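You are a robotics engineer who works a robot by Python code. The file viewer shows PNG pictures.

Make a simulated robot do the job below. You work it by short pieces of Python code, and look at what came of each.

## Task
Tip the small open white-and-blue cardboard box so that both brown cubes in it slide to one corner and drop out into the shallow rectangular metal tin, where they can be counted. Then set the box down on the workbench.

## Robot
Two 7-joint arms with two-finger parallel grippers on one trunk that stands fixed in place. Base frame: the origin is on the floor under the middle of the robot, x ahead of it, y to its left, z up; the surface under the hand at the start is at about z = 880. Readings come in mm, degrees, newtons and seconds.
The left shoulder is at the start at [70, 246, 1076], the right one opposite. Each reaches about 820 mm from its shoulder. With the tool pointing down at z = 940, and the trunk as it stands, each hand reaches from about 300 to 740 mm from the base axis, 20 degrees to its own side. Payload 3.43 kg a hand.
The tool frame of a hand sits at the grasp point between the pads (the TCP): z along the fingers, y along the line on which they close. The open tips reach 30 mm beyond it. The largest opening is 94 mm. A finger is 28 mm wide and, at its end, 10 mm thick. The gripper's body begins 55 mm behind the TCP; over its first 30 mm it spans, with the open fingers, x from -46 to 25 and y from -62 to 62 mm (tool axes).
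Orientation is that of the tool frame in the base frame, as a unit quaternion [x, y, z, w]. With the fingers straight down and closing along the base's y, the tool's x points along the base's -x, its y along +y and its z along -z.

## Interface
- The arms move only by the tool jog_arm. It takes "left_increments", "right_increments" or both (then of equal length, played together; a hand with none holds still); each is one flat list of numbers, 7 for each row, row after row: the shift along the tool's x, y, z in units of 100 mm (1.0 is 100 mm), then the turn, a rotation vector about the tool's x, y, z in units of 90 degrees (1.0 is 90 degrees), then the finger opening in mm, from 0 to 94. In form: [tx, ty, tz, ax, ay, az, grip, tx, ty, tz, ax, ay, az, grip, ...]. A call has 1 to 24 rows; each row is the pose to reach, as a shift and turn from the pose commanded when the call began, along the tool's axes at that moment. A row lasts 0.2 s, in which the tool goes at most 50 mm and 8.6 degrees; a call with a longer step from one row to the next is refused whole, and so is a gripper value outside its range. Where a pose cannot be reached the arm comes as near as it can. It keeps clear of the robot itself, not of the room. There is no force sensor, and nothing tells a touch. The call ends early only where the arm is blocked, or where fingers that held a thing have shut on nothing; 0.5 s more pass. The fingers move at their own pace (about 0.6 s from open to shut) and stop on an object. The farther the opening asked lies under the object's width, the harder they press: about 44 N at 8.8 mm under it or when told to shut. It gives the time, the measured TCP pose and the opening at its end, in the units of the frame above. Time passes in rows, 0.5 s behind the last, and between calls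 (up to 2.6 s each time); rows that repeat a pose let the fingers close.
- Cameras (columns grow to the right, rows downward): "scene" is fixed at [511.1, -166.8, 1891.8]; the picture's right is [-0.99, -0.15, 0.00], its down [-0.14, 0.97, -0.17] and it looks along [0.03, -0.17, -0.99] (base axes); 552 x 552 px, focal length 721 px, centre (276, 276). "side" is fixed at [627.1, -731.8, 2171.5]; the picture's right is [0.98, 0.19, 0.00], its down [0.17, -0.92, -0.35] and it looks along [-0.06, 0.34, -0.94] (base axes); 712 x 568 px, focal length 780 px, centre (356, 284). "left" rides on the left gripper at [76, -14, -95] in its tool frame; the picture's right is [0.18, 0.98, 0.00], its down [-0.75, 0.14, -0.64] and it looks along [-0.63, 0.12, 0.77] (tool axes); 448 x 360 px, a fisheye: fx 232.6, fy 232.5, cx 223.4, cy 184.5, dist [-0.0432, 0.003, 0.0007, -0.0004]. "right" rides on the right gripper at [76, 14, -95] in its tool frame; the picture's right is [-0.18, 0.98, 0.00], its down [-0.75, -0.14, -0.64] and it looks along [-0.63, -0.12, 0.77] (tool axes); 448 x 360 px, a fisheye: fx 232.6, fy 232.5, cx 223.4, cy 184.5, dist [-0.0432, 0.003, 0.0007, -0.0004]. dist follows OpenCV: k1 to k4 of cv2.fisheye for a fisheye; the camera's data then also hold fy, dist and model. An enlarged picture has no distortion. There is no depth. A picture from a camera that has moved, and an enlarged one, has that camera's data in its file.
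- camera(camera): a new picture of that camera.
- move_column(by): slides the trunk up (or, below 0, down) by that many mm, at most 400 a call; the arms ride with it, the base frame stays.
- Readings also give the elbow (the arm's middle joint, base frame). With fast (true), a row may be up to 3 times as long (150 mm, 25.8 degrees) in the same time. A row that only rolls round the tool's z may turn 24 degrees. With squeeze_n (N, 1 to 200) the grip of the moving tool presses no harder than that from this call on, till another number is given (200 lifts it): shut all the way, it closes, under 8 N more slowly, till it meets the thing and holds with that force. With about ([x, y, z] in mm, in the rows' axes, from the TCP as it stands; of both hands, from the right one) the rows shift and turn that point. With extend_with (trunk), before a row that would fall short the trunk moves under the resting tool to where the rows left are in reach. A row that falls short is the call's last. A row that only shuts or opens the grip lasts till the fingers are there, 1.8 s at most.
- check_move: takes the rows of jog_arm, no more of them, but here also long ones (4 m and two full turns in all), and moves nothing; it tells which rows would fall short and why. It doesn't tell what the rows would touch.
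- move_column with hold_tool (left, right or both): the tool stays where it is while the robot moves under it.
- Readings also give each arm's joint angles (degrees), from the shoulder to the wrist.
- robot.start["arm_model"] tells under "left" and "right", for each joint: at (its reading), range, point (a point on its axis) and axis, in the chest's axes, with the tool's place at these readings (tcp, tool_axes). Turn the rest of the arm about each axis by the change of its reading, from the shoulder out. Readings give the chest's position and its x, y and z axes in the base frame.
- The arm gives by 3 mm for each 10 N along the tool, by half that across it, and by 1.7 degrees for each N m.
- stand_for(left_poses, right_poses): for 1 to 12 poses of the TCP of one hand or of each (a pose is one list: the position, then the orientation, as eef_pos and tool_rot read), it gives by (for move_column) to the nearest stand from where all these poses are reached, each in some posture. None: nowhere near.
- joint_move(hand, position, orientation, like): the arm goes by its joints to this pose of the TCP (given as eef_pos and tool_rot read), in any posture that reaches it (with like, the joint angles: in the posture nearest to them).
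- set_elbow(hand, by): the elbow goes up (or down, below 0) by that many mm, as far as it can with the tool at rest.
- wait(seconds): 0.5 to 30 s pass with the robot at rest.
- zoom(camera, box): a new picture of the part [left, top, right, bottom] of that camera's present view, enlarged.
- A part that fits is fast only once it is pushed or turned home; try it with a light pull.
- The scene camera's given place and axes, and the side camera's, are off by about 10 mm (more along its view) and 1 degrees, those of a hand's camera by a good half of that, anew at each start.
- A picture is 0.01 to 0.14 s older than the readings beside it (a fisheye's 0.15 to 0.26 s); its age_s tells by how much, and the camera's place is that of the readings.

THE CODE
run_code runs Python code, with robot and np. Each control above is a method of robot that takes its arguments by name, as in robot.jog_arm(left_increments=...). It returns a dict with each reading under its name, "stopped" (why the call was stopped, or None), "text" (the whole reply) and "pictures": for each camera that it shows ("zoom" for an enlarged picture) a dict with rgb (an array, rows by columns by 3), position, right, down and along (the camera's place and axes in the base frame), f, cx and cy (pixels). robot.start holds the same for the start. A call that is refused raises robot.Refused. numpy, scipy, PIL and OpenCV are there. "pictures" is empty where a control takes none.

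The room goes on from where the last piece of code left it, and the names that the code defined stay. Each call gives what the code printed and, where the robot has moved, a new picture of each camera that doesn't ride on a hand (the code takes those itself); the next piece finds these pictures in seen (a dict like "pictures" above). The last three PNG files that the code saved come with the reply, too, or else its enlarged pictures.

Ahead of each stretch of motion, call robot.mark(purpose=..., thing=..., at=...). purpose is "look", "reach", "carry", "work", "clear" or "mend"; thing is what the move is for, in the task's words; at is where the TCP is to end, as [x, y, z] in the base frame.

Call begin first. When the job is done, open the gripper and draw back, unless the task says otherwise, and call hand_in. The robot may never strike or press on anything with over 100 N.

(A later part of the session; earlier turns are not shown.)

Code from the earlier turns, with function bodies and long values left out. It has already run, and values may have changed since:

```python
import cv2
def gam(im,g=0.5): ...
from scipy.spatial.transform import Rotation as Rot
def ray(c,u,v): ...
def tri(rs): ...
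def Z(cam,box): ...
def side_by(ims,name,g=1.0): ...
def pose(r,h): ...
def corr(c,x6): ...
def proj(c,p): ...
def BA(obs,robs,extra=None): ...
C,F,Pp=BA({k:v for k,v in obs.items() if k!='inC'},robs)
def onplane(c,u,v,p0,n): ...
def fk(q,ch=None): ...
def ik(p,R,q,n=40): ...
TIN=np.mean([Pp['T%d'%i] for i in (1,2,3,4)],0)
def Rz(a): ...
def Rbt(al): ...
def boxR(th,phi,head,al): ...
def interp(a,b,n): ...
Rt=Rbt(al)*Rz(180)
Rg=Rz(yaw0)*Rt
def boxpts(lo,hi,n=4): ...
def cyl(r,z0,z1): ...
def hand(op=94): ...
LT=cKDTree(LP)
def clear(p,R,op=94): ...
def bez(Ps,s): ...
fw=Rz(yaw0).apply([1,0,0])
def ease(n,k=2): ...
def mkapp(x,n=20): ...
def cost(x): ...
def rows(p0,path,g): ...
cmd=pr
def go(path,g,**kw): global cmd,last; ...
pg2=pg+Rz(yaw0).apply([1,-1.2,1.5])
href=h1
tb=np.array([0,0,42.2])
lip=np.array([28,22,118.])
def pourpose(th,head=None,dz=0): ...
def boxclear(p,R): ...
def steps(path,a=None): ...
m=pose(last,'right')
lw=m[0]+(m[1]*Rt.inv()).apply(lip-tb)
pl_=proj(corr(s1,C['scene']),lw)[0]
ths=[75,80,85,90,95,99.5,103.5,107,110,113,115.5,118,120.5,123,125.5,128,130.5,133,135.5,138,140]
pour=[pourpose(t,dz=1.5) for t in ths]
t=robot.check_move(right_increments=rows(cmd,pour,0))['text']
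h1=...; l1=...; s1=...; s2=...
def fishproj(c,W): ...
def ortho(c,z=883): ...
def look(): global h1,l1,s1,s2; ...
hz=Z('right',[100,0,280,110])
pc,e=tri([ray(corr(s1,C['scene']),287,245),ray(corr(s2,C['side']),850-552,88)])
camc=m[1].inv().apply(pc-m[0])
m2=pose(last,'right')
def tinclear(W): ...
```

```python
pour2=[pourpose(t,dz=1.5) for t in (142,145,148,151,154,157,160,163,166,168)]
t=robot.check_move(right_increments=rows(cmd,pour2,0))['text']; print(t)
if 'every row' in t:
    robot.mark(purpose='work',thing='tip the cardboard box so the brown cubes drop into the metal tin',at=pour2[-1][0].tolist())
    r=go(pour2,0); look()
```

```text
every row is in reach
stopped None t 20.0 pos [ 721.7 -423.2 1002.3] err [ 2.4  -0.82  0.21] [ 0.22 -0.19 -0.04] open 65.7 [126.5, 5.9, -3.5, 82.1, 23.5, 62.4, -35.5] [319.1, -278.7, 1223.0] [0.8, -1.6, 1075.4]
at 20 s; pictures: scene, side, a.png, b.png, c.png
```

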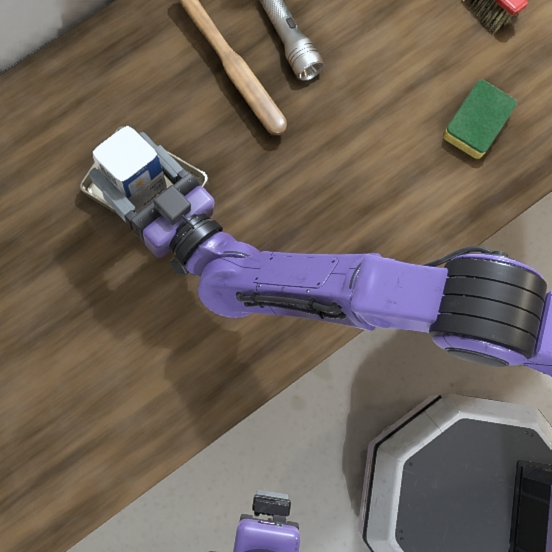

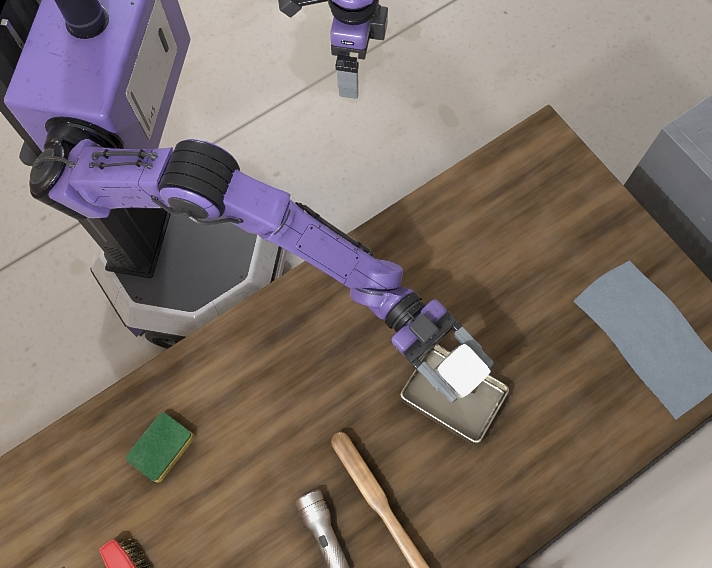

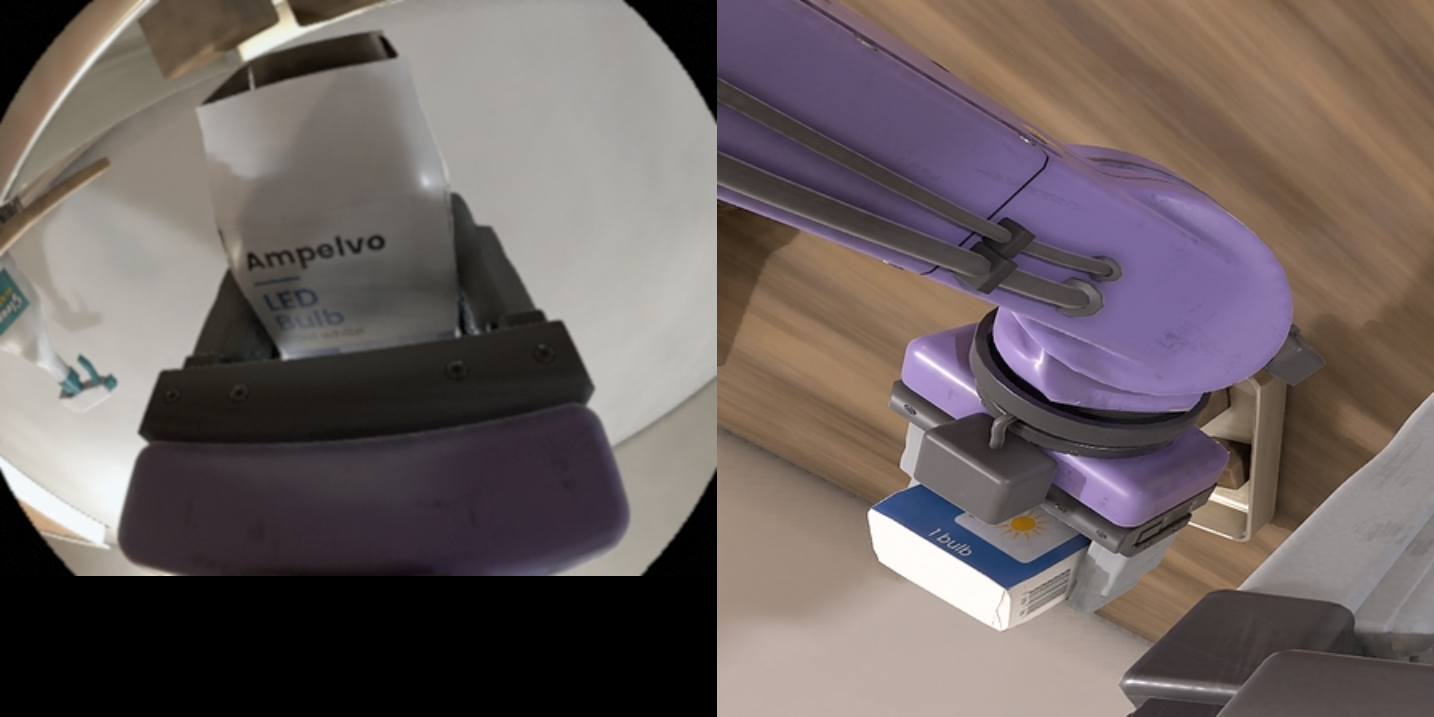

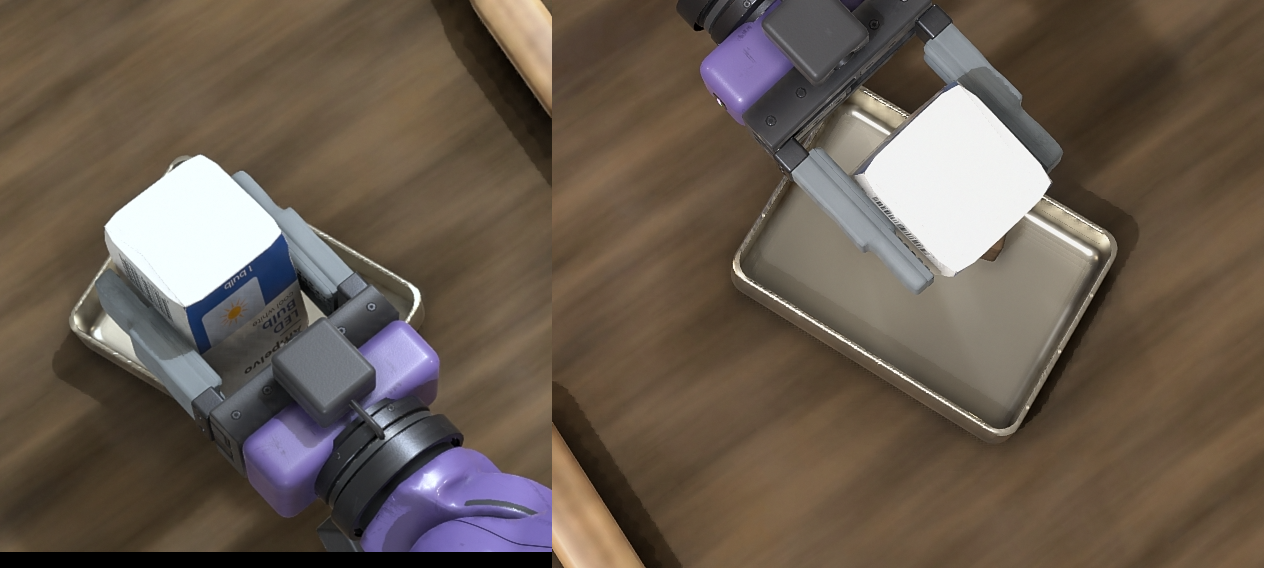

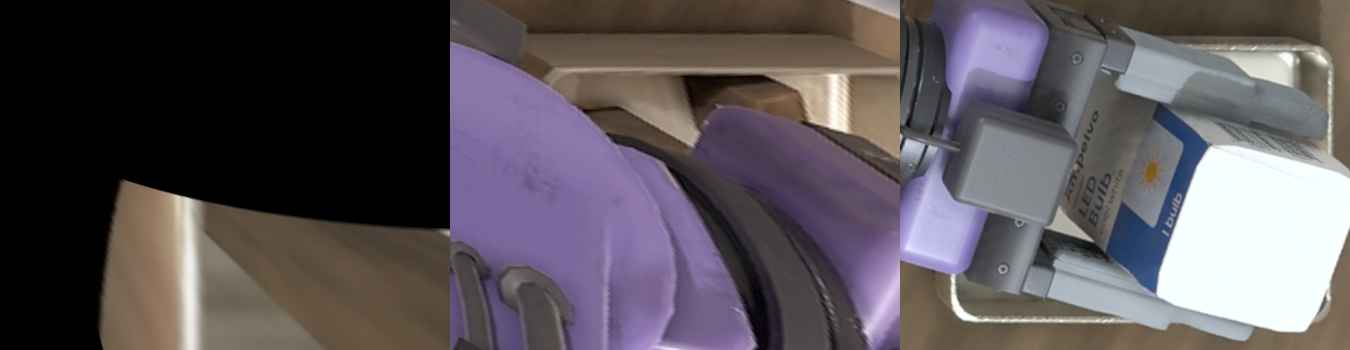

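```python
hz=Z('right',[70,0,270,80]); l2=Z('left',[45,140,80,175]); side_by([cv2.resize(i['rgb'],None,fx=1.7,fy=1.7) for i in (hz,l2)],'d.png',0.7)
place=pg2+fw*25; above=(place+[0,0,12],Rg)
rvb=(cmd[1].inv()*Rg).as_rotvec(); print(np.degrees(rvb))
ss=ease(24,2); sr=np.r_[ease(23,2),1.0]
back=[(bez([cmd[0],cmd[0]+[0,0,70],above[0]+[10,-10,110],above[0]],s),cmd[1]*Rot.from_rotvec(rvb*k)) for s,k in zip(ss,sr)]
q=np.array(last['right_joint angles'])
for (p,R),st in zip(back,steps(back)):
    q,e=ik(p,R,q); c=p+R.apply(camc); print(p.round(),q.round(),round(e,3),clear(p,R,66)[1:],boxclear(p,R),round(tinclear(c)),round(LT.query(c)[0]),st.round(1))
print(robot.check_move(right_increments=rows(cmd,back,0))['text'])
```

```text
[ 10.26 -13.1  171.39]
[ 719. -422. 1005.] [127.   6.  -3.  83.  23.  63. -34.] 0.0 [ 28.   4. 210.] (29, 923) 44 374 [3.1 2.7]
[ 718. -421. 1011.] [128.   7.  -2.  83.  23.  64. -30.] 0.0 [ 35.  10. 205.] (37, 929) 51 366 [6.  5.5]
[ 716. -418. 1019.] [129.   9.   0.  84.  22.  66. -25.] 0.0 [ 46.  24. 197.] (44, 937) 66 352 [8.9 8.2]
[ 711. -413. 1025.] [130.  10.   2.  85.  22.  69. -20.] 0.0 [ 57.  43. 189.] (47, 946) 84 337 [9.6 8.2]
[ 705. -406. 1031.] [131.  11.   4.  87.  21.  72. -15.] 0.0 [ 70.  63. 178.] (51, 956) 103 321 [10.7  8.2]
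[ 698. -397. 1035.] [133.  11.   7.  89.  20.  75.  -9.] 0.0 [ 83.  70. 165.] (61, 966) 123 303 [12.   8.2]
[ 690. -387. 1038.] [134.  12.   9.  91.  20.  78.  -4.] 0.0 [ 91.  73. 153.] (74, 976) 143 284 [13.3  8.2]
[ 680. -376. 1040.] [135.  13.  11.  93.  19.  82.   2.] 0.0 [ 92.  79. 141.] (88, 986) 164 265 [14.5  8.2]
[ 670. -364. 1041.] [135.  13.  13.  95.  19.  86.   7.] 0.0 [ 93.  85. 130.] (96, 996) 184 245 [15.6  8.2]
[ 659. -352. 1041.] [136.  13.  15.  98.  18.  90.  13.] 0.0 [ 95.  85. 117.] (103, 1004) 203 226 [16.5  8.2]
[ 648. -339. 1039.] [137.  14.  17. 100.  18.  93.  19.] 0.0 [ 97.  85. 107.] (104, 1009) 222 206 [17.2  8.2]
[ 637. -325. 1037.] [137.  14.  20. 102.  17.  97.  25.] 0.0 [93. 84. 99.] (101, 1001) 239 187 [17.7  8.2]
[ 626. -312. 1033.] [137.  14.  22. 104.  17. 101.  31.] 0.0 [88. 85. 93.] (99, 992) 255 168 [18.   8.2]
[ 614. -299. 1028.] [136.  14.  24. 106.  16. 105.  38.] 0.0 [84. 91. 92.] (99, 983) 270 151 [18.   8.2]
[ 603. -286. 1022.] [136.  14.  27. 107.  15. 109.  44.] 0.0 [80. 99. 92.] (100, 974) 283 136 [17.9  8.2]
[ 593. -273. 1016.] [135.  15.  29. 109.  14. 113.  51.] 0.0 [ 76. 110.  88.] (104, 964) 295 123 [17.6  8.2]
[ 583. -262. 1007.] [133.  15.  31. 110.  13. 116.  58.] 0.0 [ 72. 122.  83.] (108, 955) 304 114 [17.2  8.2]
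[ 574. -251.  998.] [132.  15.  33. 111.  11. 119.  65.] 0.0 [ 68. 134.  85.] (113, 946) 311 109 [16.6  8.2]
[ 566. -242.  988.] [130.  15.  35. 112.   9. 123.  72.] 0.0 [ 58. 143.  90.] (118, 937) 317 111 [16.   8.2]
[ 559. -234.  977.] [128.  15.  36. 112.   7. 125.  79.] 0.0 [ 49. 151.  97.] (123, 927) 319 117 [15.4  8.2]
[ 554. -228.  964.] [125.  15.  38. 113.   5. 128.  87.] 0.0 [ 40. 157. 105.] (126, 918) 320 128 [14.9  8.2]
[ 550. -223.  951.] [123.  15.  39. 113.   3. 130.  92.] 0.0 [ 31. 161. 116.] (129, 907) 319 140 [14.7  5.5]
[ 548. -221.  941.] [121.  15.  39. 112.   2. 130.  95.] 0.0 [ 26. 162. 125.] (131, 899) 316 149 [9.9 2.7]
[ 547. -221.  936.] [121.  15.  38. 112.   1. 131.  96.] 0.0 [ 22. 162. 130.] (132, 894) 315 153 [5. 0.]
every row is in reach
at 20 s; pictures: scene, side, d.png
```

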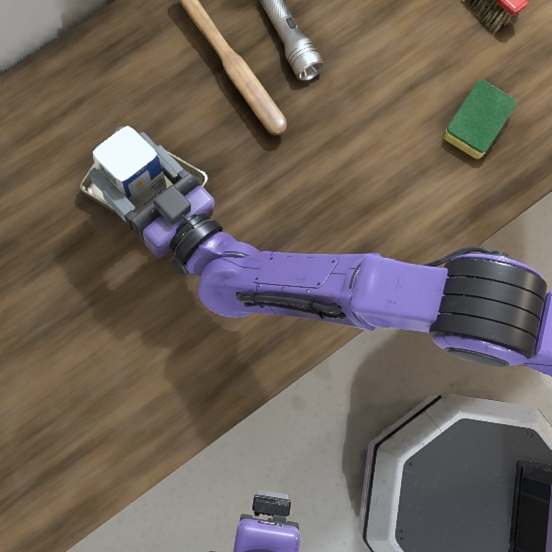

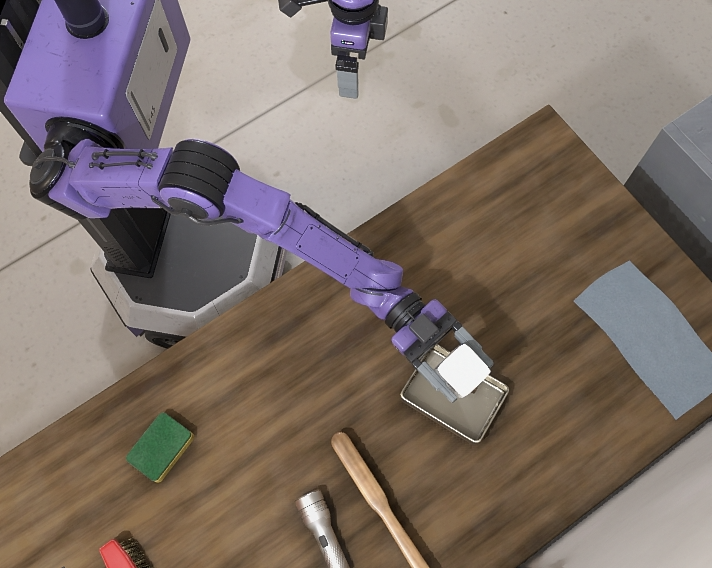

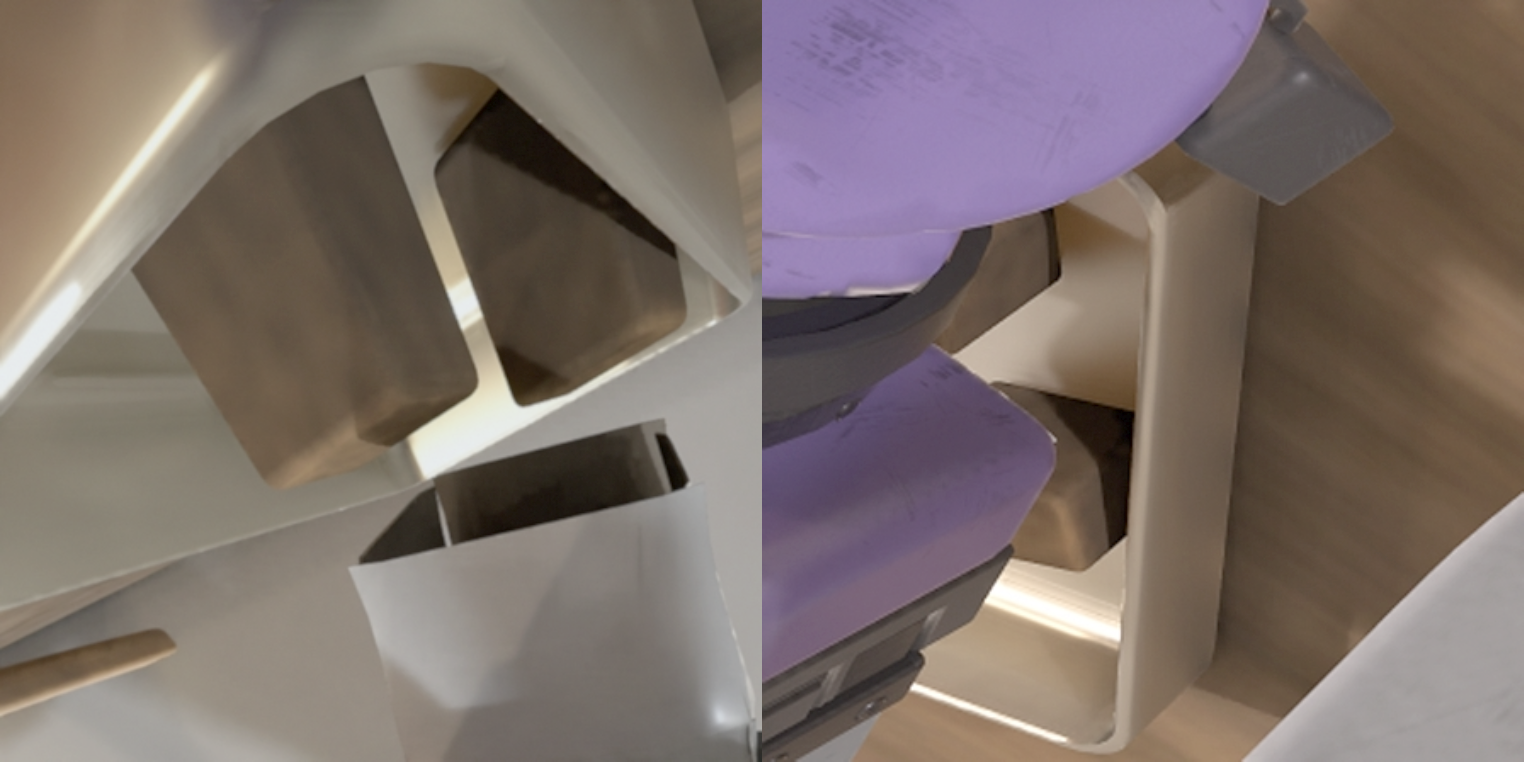

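```python
place=pg2+fw*15; above=(place+[0,0,9],Rg)
back=[(bez([cmd[0],cmd[0]+[0,0,60],above[0]+[10,-10,100],above[0]],s),cmd[1]*Rot.from_rotvec(rvb*k)) for s,k in zip(ss,sr)]
t=robot.check_move(right_increments=rows(cmd,back,0))['text']; print(t)
if 'every row' in t:
    robot.mark(purpose='carry',thing='small open white-and-blue cardboard box',at=place.tolist())
    r=go(back,0)
    h1=robot.camera(camera='right')['pictures']['right']
    side_by([cv2.resize(i['rgb'],None,fx=1.6,fy=1.6) for i in (href,h1)],'a.png')
    s1=Z('scene',[70,110,220,260]); s2=Z('side',[290,170,430,282]); side_by([s1['rgb'],s2['rgb']],'b.png')
```

```text
every row is in reach
stopped None t 25.2 pos [ 540.4 -212.4  932.1] err [-0.04  1.09 -1.4 ] [ 0.17  0.13 -0.06] open 65.7 [120.4, 13.6, 39.0, 112.7, 1.4, 132.4, 95.5] [324.9, -296.6, 1199.8] [0.8, -1.6, 1075.4]
at 25 s; pictures: scene, side, a.png, b.png
```

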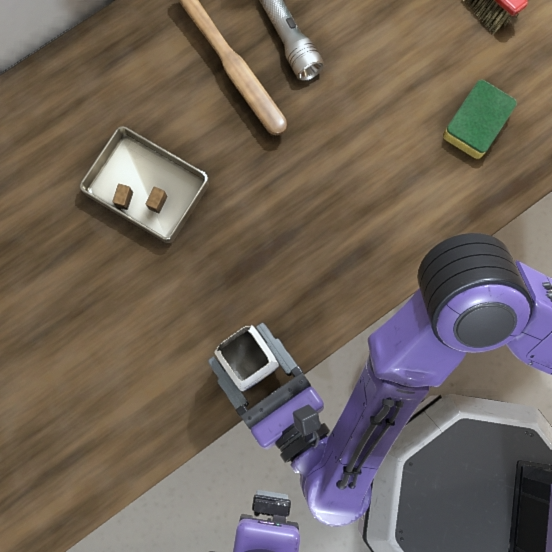

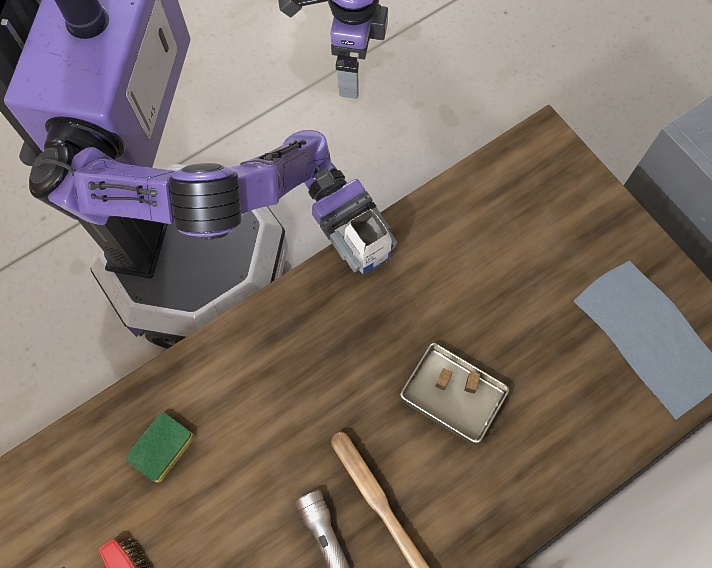

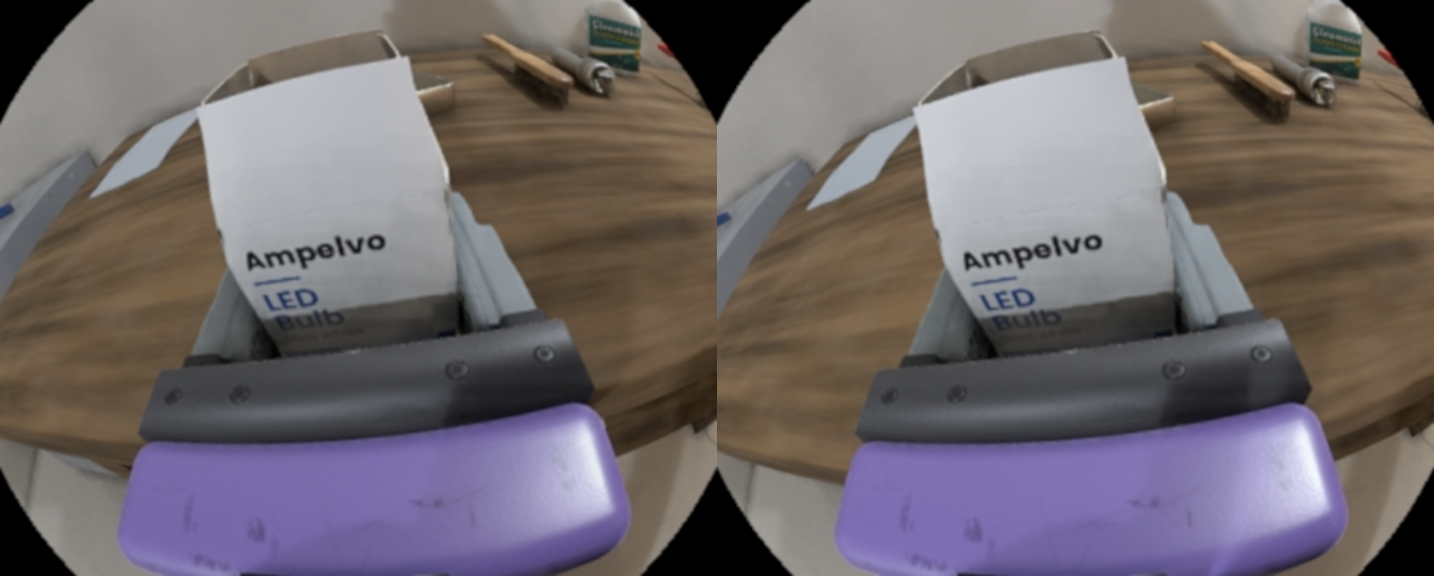

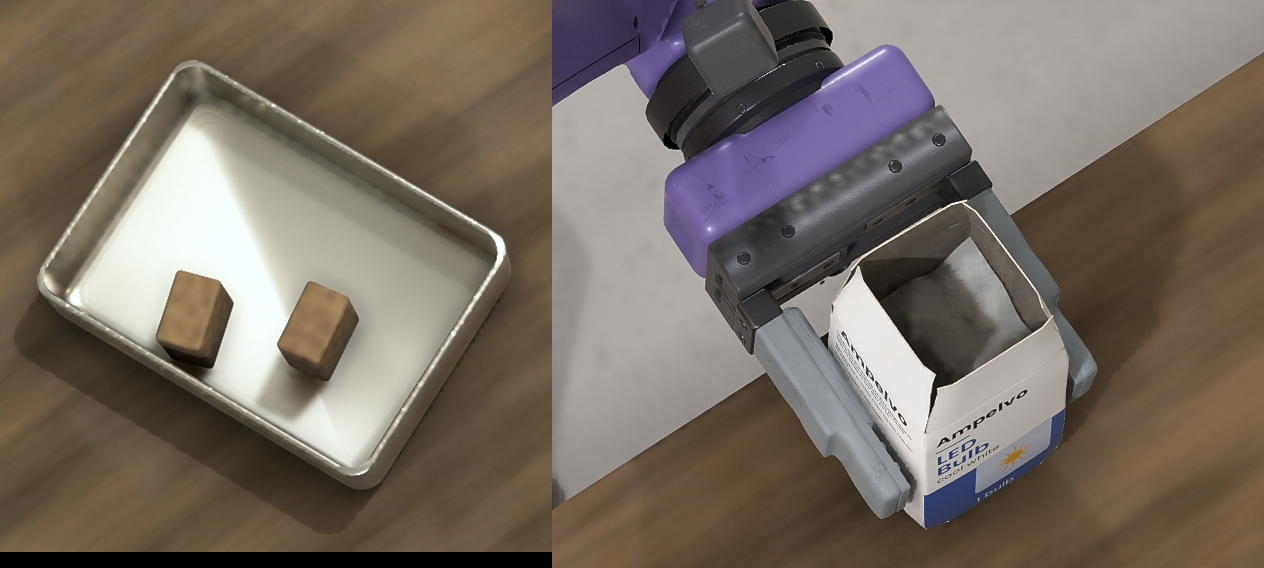

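```python
down=[(cmd[0]-[0,0,d],Rg) for d in (5,9,10.5)]
pd=down[-1][0]
ret=[(pd,Rg)]+[(pd-fw*d+[0,0,h],Rg) for d,h in ((12,2),(38,8),(70,18),(98,29),(112,35))]
t=robot.check_move(right_increments=rows(cmd,down+ret,[0]*3+[94]*6))['text']; print(t,clear(*ret[-1]))
if 'every row' in t:
    robot.mark(purpose='carry',thing='small open white-and-blue cardboard box',at=pd.tolist())
    r=go(down,0)
    if r['stopped'] is None and r['right_eef_pos'][2]<923.5:
        robot.mark(purpose='clear',thing='small open white-and-blue cardboard box',at=ret[-1][0].tolist())
        r=go(ret,94)
    h1=robot.camera(camera='right')['pictures']['right']
    side_by([cv2.resize(h1['rgb'],None,fx=1.6,fy=1.6)],'a.png')
    s1=Z('scene',[70,110,220,260]); s2=Z('side',[290,170,430,282]); side_by([s1['rgb'],s2['rgb']],'b.png')
```

```text
every row is in reach [ 41.  65. 287. 114.]
stopped None t 25.9 pos [ 540.2 -214.5  923.1] err [-0.24 -1.01  0.1 ] [ 0.12  0.24 -0.16] open 65.7 [119.0, 13.1, 38.5, 111.9, 0.9, 132.5, 96.3] [331.6, -292.6, 1191.4] [0.7, -1.7, 1075.4]
stopped None t 27.8 pos [ 464.8 -131.6  953.9] err [ 1.88  1.05 -4.1 ] [-0.02  0.12 -0.02] open 93.9 [125.5, 0.0, 47.3, 117.4, 9.3, 146.8, 92.9] [316.9, -224.5, 1226.2] [0.5, -1.4, 1075.4]
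at 28 s; pictures: scene, side, a.png, b.png
```

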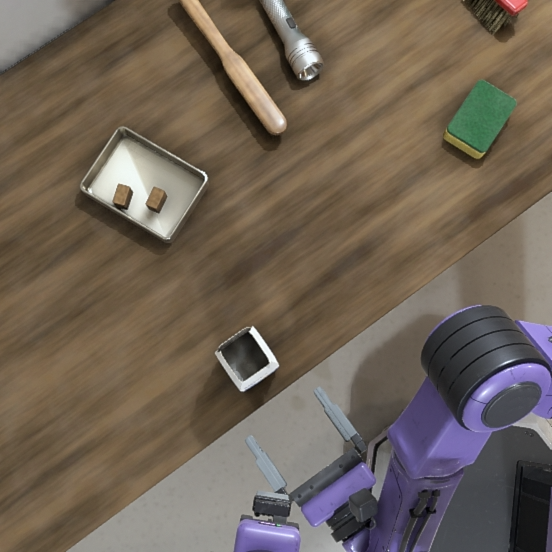

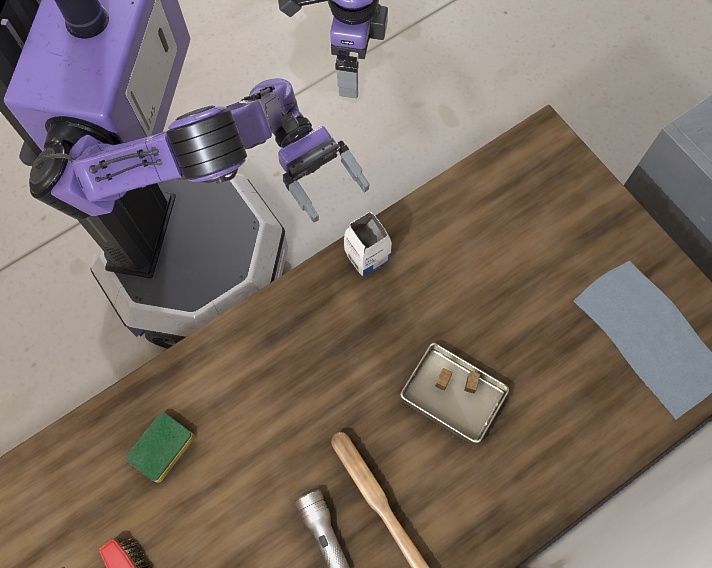

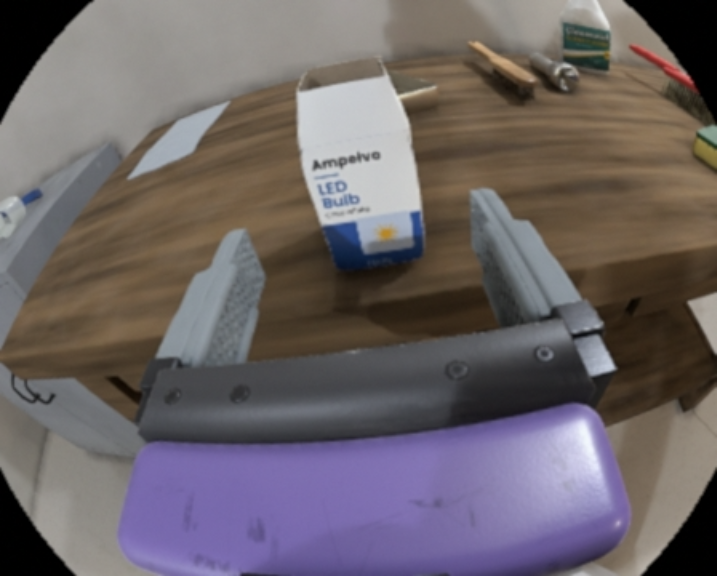

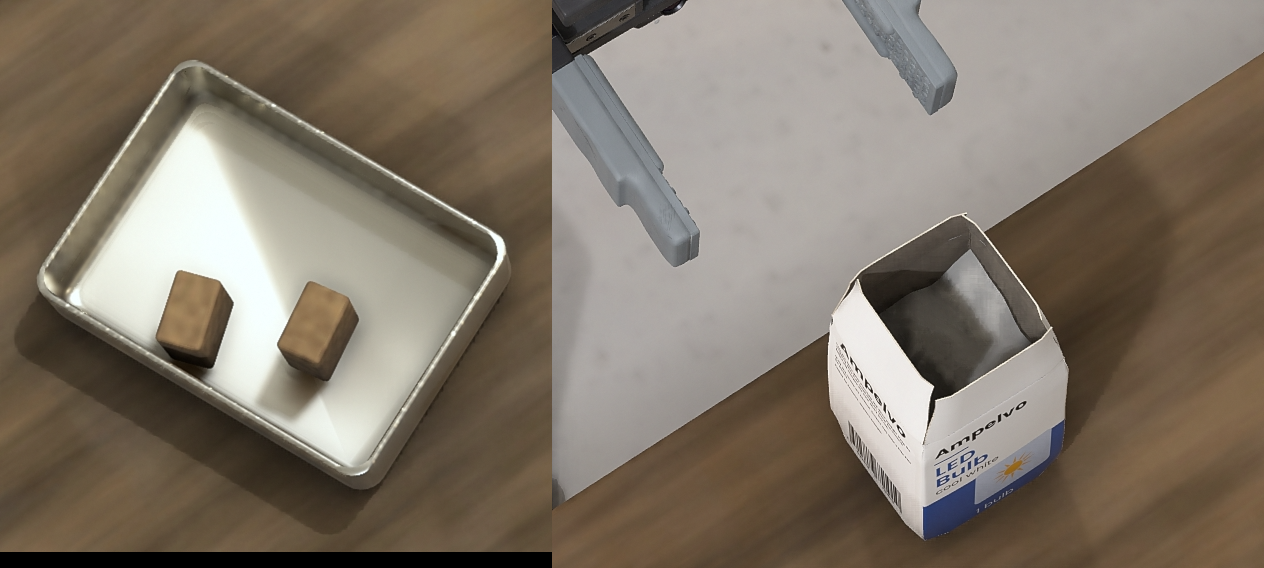

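Request:
hand_in()

```text
Handed in.
```

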